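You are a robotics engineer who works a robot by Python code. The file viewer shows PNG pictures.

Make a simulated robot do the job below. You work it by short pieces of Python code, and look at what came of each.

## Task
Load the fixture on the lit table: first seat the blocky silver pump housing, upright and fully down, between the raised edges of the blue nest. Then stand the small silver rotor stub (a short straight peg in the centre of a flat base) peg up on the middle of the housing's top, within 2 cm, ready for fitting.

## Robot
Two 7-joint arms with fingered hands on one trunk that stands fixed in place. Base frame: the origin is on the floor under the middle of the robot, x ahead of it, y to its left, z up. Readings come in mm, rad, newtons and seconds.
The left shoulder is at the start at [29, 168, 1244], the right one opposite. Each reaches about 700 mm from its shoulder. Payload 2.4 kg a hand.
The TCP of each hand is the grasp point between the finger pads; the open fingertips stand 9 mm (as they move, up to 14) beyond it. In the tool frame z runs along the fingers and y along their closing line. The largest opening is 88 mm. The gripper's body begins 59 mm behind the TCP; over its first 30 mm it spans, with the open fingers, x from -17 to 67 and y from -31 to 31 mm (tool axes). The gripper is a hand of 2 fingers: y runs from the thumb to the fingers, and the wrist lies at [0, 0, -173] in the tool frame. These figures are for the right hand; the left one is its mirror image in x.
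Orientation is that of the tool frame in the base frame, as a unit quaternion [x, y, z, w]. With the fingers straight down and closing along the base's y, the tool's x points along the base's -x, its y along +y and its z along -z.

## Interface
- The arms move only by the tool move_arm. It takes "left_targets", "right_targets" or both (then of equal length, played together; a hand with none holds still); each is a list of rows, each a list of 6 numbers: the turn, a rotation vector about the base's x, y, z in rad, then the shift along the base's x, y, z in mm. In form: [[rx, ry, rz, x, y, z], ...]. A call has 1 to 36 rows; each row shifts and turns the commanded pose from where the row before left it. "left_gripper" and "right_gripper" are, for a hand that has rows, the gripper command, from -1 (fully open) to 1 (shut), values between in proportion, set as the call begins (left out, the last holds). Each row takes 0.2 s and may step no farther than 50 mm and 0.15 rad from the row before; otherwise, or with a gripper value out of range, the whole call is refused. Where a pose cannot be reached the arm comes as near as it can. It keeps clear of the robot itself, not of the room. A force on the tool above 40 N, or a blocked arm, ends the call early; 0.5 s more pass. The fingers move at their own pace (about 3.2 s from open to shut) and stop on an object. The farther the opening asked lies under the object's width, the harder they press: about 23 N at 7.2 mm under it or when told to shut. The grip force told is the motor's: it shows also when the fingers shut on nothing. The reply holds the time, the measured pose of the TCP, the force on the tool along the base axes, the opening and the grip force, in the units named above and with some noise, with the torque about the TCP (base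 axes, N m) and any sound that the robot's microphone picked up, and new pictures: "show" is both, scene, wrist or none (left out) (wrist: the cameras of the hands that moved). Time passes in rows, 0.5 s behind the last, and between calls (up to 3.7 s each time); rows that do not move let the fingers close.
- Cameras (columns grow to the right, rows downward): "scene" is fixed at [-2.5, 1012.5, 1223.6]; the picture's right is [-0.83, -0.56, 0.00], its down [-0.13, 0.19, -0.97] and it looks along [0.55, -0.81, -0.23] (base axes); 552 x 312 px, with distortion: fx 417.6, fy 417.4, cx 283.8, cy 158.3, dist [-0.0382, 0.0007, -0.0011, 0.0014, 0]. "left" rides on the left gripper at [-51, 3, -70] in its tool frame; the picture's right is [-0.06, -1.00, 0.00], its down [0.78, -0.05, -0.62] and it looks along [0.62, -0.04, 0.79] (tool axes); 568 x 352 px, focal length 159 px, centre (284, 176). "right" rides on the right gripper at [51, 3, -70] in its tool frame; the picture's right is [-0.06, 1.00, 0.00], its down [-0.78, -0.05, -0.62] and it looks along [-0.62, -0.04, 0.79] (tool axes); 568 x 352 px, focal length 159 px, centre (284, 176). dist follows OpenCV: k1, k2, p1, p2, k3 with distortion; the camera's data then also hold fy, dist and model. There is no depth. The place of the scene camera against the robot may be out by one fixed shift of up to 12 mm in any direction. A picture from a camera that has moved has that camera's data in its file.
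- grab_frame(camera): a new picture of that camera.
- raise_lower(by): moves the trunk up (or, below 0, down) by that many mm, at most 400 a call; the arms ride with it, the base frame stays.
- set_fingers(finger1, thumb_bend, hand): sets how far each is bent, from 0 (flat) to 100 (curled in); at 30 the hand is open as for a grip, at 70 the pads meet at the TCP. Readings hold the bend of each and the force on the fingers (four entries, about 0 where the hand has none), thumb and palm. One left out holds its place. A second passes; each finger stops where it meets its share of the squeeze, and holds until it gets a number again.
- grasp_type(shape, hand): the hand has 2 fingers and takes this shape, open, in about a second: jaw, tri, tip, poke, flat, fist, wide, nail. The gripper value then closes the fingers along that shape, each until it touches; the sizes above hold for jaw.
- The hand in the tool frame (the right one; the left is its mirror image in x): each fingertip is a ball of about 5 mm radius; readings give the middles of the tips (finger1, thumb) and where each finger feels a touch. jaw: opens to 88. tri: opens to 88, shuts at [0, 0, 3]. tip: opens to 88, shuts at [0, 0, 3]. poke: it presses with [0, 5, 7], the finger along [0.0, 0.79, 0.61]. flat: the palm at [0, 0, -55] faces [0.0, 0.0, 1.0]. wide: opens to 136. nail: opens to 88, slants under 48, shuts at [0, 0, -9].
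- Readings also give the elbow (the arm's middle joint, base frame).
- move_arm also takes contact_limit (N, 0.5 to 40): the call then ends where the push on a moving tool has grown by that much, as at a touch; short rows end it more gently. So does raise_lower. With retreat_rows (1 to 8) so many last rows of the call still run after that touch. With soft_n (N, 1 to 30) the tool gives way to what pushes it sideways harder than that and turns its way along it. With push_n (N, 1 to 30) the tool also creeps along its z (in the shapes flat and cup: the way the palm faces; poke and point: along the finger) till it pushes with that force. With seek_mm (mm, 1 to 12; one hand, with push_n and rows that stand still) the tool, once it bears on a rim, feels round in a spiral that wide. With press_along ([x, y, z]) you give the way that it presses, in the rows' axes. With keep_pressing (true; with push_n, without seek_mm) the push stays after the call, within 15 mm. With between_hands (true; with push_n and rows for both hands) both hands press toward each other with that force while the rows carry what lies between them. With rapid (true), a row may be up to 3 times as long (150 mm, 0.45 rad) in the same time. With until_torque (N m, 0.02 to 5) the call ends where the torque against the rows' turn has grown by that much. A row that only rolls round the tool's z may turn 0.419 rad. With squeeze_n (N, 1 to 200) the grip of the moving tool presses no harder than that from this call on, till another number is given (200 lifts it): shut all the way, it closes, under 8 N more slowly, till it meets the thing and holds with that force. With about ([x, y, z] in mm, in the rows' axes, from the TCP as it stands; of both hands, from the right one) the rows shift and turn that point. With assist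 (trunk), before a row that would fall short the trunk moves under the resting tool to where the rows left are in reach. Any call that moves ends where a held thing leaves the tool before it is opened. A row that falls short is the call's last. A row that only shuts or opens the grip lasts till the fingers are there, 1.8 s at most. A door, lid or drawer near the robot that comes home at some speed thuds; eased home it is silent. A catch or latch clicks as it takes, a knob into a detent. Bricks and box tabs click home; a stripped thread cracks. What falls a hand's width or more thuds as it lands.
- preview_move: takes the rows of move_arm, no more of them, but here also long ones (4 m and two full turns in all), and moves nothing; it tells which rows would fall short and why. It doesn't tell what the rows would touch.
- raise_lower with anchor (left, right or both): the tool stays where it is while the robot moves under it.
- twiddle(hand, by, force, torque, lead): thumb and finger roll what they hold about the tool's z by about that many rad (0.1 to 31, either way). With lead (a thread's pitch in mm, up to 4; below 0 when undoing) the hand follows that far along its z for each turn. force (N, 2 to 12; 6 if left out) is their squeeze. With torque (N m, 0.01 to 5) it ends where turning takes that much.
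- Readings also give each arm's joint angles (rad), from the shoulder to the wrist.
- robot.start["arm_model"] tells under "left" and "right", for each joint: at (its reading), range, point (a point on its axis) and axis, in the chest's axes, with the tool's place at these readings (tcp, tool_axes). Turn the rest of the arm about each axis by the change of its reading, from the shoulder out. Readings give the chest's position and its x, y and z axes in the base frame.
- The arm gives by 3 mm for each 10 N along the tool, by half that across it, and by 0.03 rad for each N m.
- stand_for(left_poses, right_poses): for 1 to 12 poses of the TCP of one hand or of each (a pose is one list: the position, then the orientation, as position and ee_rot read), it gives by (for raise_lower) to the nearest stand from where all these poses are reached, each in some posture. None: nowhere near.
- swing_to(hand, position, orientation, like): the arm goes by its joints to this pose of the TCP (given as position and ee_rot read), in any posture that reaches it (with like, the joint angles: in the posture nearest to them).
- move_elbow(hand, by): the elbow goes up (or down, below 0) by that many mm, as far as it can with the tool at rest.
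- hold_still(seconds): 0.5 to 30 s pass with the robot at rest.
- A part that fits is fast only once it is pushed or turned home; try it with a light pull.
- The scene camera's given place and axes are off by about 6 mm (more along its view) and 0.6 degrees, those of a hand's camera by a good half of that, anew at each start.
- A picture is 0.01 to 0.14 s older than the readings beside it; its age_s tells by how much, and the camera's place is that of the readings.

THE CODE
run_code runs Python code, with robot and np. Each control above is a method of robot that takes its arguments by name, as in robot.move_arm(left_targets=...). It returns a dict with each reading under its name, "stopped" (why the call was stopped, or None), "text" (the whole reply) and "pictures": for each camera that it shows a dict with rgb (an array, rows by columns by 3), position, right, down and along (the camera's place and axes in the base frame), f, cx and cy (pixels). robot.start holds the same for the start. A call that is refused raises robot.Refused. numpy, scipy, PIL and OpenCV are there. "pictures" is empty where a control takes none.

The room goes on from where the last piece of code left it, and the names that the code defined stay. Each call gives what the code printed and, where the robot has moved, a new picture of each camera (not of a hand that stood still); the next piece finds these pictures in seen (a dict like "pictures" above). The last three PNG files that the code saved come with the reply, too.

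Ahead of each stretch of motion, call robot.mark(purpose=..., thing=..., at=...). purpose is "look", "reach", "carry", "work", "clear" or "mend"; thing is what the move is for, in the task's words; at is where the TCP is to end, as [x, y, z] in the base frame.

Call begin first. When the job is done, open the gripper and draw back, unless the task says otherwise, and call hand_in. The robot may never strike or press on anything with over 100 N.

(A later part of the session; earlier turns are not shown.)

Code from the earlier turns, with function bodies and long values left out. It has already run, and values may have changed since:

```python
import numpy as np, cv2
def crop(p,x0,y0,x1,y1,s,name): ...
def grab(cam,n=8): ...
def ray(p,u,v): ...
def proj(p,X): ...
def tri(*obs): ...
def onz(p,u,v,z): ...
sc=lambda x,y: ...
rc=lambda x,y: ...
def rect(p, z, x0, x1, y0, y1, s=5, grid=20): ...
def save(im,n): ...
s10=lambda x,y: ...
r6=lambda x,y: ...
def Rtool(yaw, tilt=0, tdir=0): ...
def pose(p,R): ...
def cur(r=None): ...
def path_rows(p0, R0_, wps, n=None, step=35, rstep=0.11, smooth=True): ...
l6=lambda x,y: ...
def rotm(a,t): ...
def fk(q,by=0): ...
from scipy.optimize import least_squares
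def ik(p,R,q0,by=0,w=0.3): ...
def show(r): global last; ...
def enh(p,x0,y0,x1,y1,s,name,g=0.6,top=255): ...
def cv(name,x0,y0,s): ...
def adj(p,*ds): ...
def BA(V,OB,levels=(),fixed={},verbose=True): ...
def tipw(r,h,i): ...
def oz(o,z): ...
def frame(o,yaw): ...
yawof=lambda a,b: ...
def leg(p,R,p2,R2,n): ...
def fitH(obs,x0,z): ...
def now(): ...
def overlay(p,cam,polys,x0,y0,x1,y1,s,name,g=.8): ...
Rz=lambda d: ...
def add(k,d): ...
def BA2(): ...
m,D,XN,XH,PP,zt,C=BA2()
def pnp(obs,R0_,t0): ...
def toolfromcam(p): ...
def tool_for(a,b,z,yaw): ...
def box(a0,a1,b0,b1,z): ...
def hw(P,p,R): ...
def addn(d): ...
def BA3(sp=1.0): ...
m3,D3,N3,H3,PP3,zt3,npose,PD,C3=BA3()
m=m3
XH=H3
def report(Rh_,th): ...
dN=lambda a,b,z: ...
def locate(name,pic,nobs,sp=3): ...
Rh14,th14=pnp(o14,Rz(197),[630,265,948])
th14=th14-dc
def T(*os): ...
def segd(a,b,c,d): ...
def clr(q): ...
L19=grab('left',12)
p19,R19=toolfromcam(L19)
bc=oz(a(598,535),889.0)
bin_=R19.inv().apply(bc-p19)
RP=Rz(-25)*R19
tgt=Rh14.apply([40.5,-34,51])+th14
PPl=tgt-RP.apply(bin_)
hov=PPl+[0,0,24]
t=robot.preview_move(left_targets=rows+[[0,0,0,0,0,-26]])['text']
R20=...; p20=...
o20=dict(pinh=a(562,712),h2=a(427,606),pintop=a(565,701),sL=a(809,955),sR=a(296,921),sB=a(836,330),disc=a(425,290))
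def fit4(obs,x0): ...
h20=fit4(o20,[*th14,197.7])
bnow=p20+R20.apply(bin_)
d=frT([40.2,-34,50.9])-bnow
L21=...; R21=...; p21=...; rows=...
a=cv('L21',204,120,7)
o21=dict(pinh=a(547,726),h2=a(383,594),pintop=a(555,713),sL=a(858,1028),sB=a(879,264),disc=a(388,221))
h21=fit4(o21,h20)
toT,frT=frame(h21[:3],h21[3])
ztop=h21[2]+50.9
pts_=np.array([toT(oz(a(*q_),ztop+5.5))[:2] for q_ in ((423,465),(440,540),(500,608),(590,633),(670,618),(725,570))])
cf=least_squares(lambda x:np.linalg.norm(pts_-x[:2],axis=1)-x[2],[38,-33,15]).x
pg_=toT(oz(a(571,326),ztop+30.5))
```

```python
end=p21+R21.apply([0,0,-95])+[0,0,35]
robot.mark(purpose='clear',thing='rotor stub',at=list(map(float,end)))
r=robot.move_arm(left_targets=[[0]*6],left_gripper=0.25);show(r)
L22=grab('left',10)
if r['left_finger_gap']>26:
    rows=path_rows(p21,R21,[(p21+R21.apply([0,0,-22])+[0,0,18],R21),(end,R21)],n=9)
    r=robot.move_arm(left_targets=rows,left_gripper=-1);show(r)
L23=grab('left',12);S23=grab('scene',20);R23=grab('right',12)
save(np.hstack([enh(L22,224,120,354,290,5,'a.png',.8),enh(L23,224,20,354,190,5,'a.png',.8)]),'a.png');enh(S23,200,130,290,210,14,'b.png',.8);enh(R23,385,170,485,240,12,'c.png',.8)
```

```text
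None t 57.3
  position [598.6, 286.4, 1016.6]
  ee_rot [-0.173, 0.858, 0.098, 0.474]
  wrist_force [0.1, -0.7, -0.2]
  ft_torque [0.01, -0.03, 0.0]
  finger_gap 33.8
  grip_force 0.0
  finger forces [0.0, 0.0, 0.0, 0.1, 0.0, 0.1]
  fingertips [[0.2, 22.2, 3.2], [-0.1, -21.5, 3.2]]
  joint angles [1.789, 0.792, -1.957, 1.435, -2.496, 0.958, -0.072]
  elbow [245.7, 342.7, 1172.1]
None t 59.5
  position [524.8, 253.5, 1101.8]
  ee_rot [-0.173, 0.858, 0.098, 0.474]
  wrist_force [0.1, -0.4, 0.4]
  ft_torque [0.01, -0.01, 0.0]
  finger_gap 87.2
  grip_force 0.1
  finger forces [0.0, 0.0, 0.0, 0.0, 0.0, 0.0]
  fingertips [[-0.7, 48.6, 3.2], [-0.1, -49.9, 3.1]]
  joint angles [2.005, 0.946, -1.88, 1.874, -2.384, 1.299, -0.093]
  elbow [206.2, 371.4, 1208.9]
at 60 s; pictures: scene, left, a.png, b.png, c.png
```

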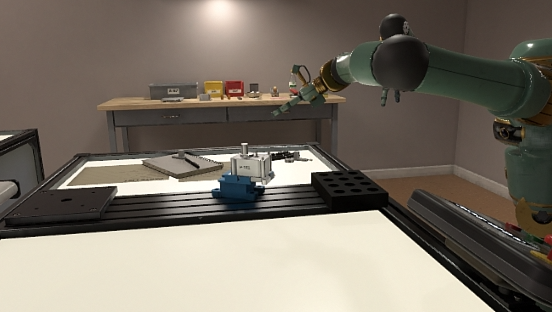

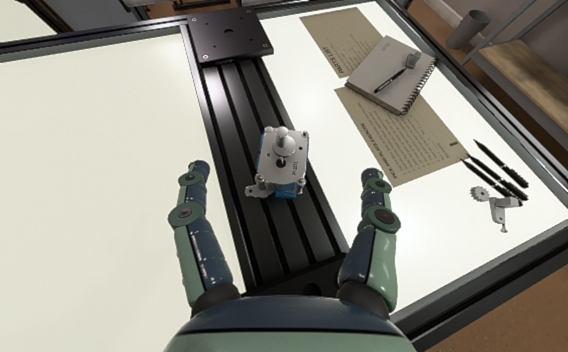

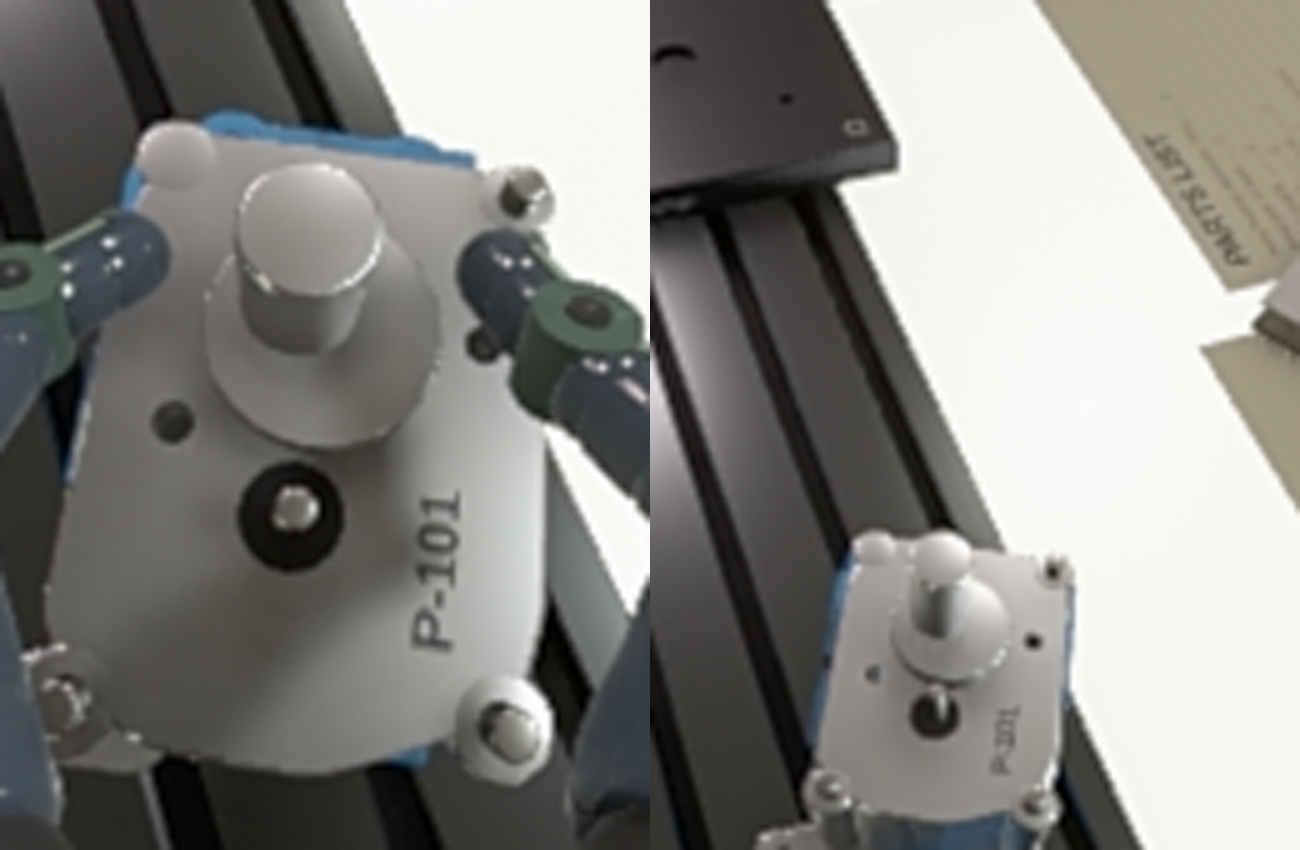

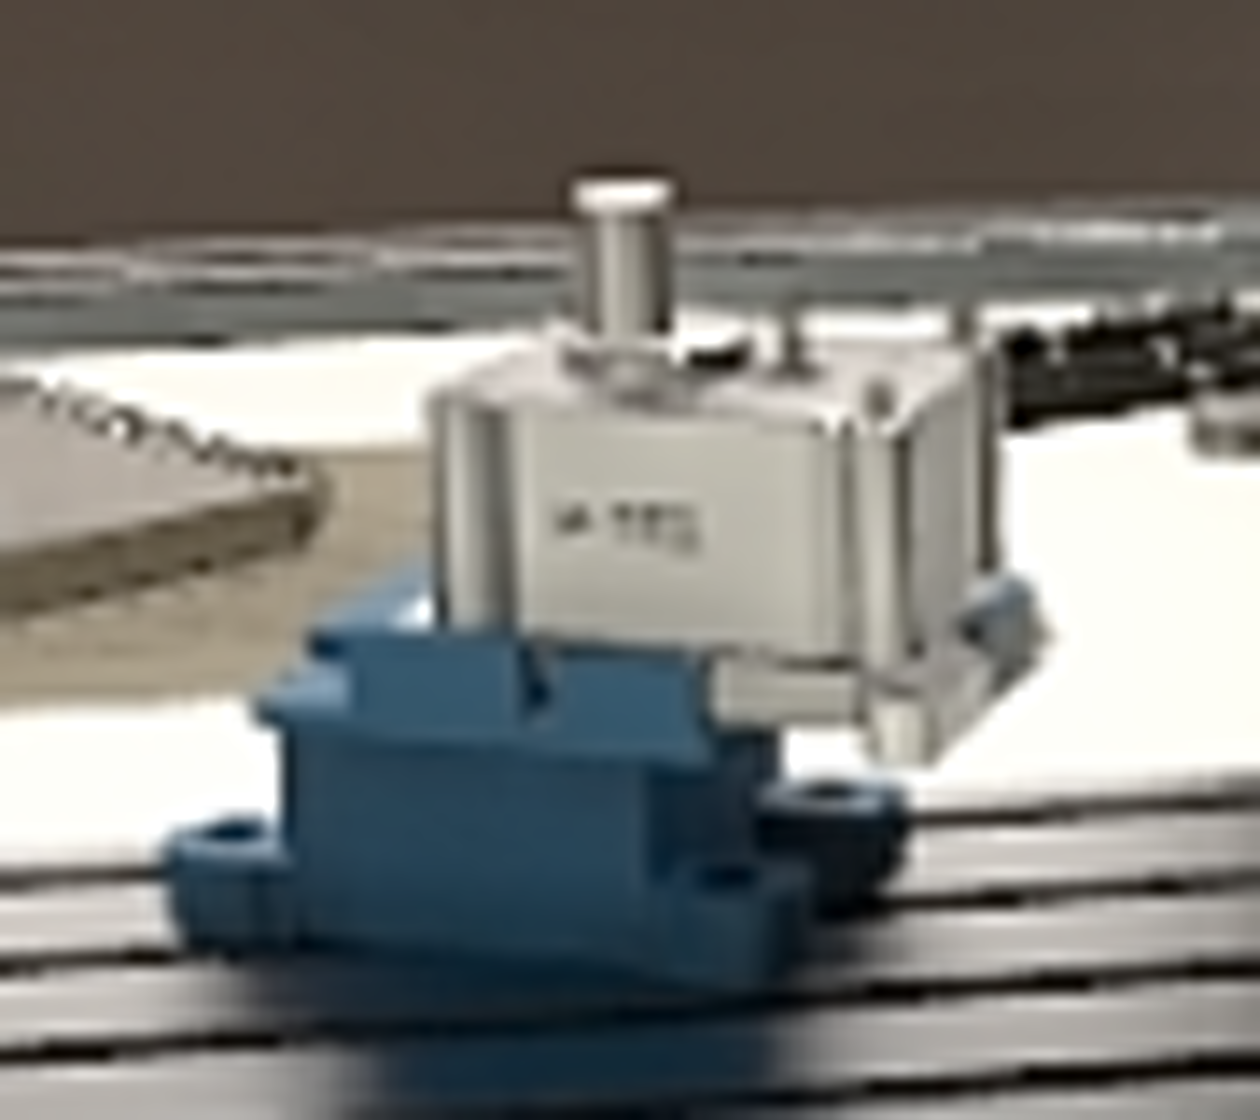

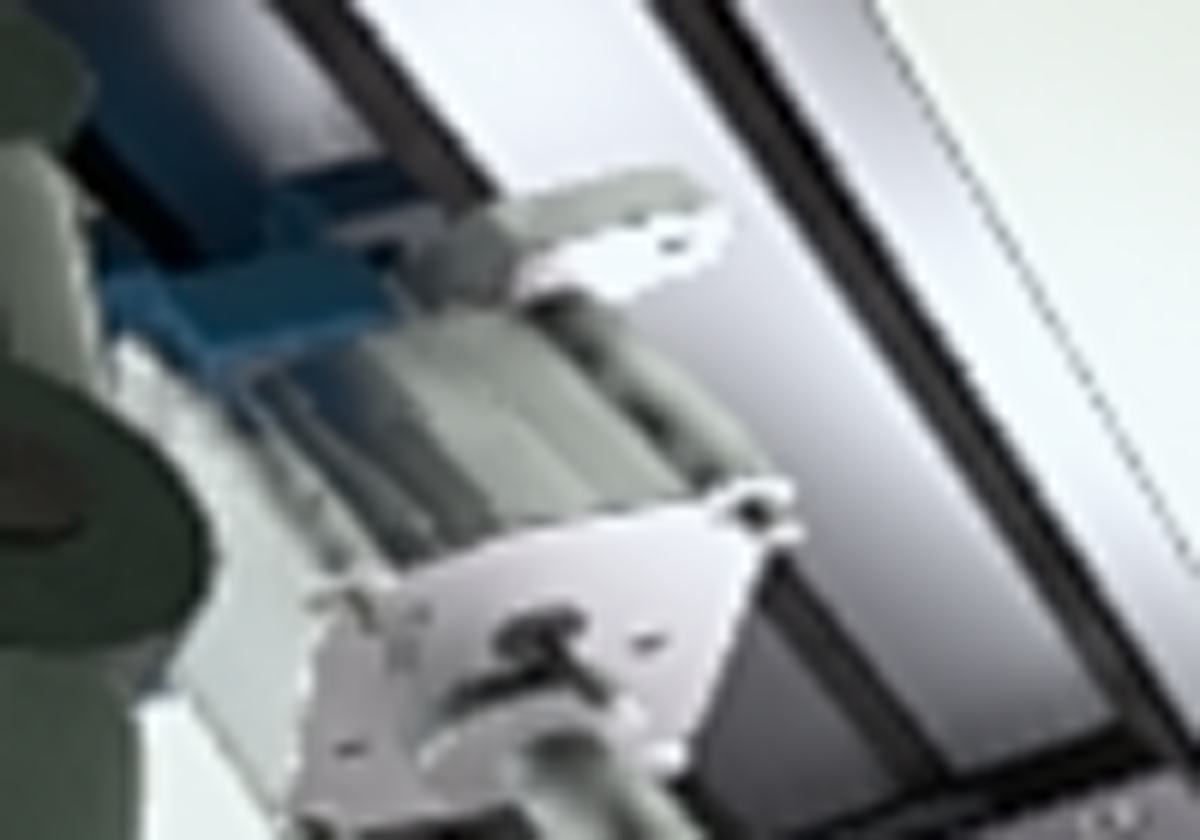

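Request:
hand_in()

```text
Handed in.
```

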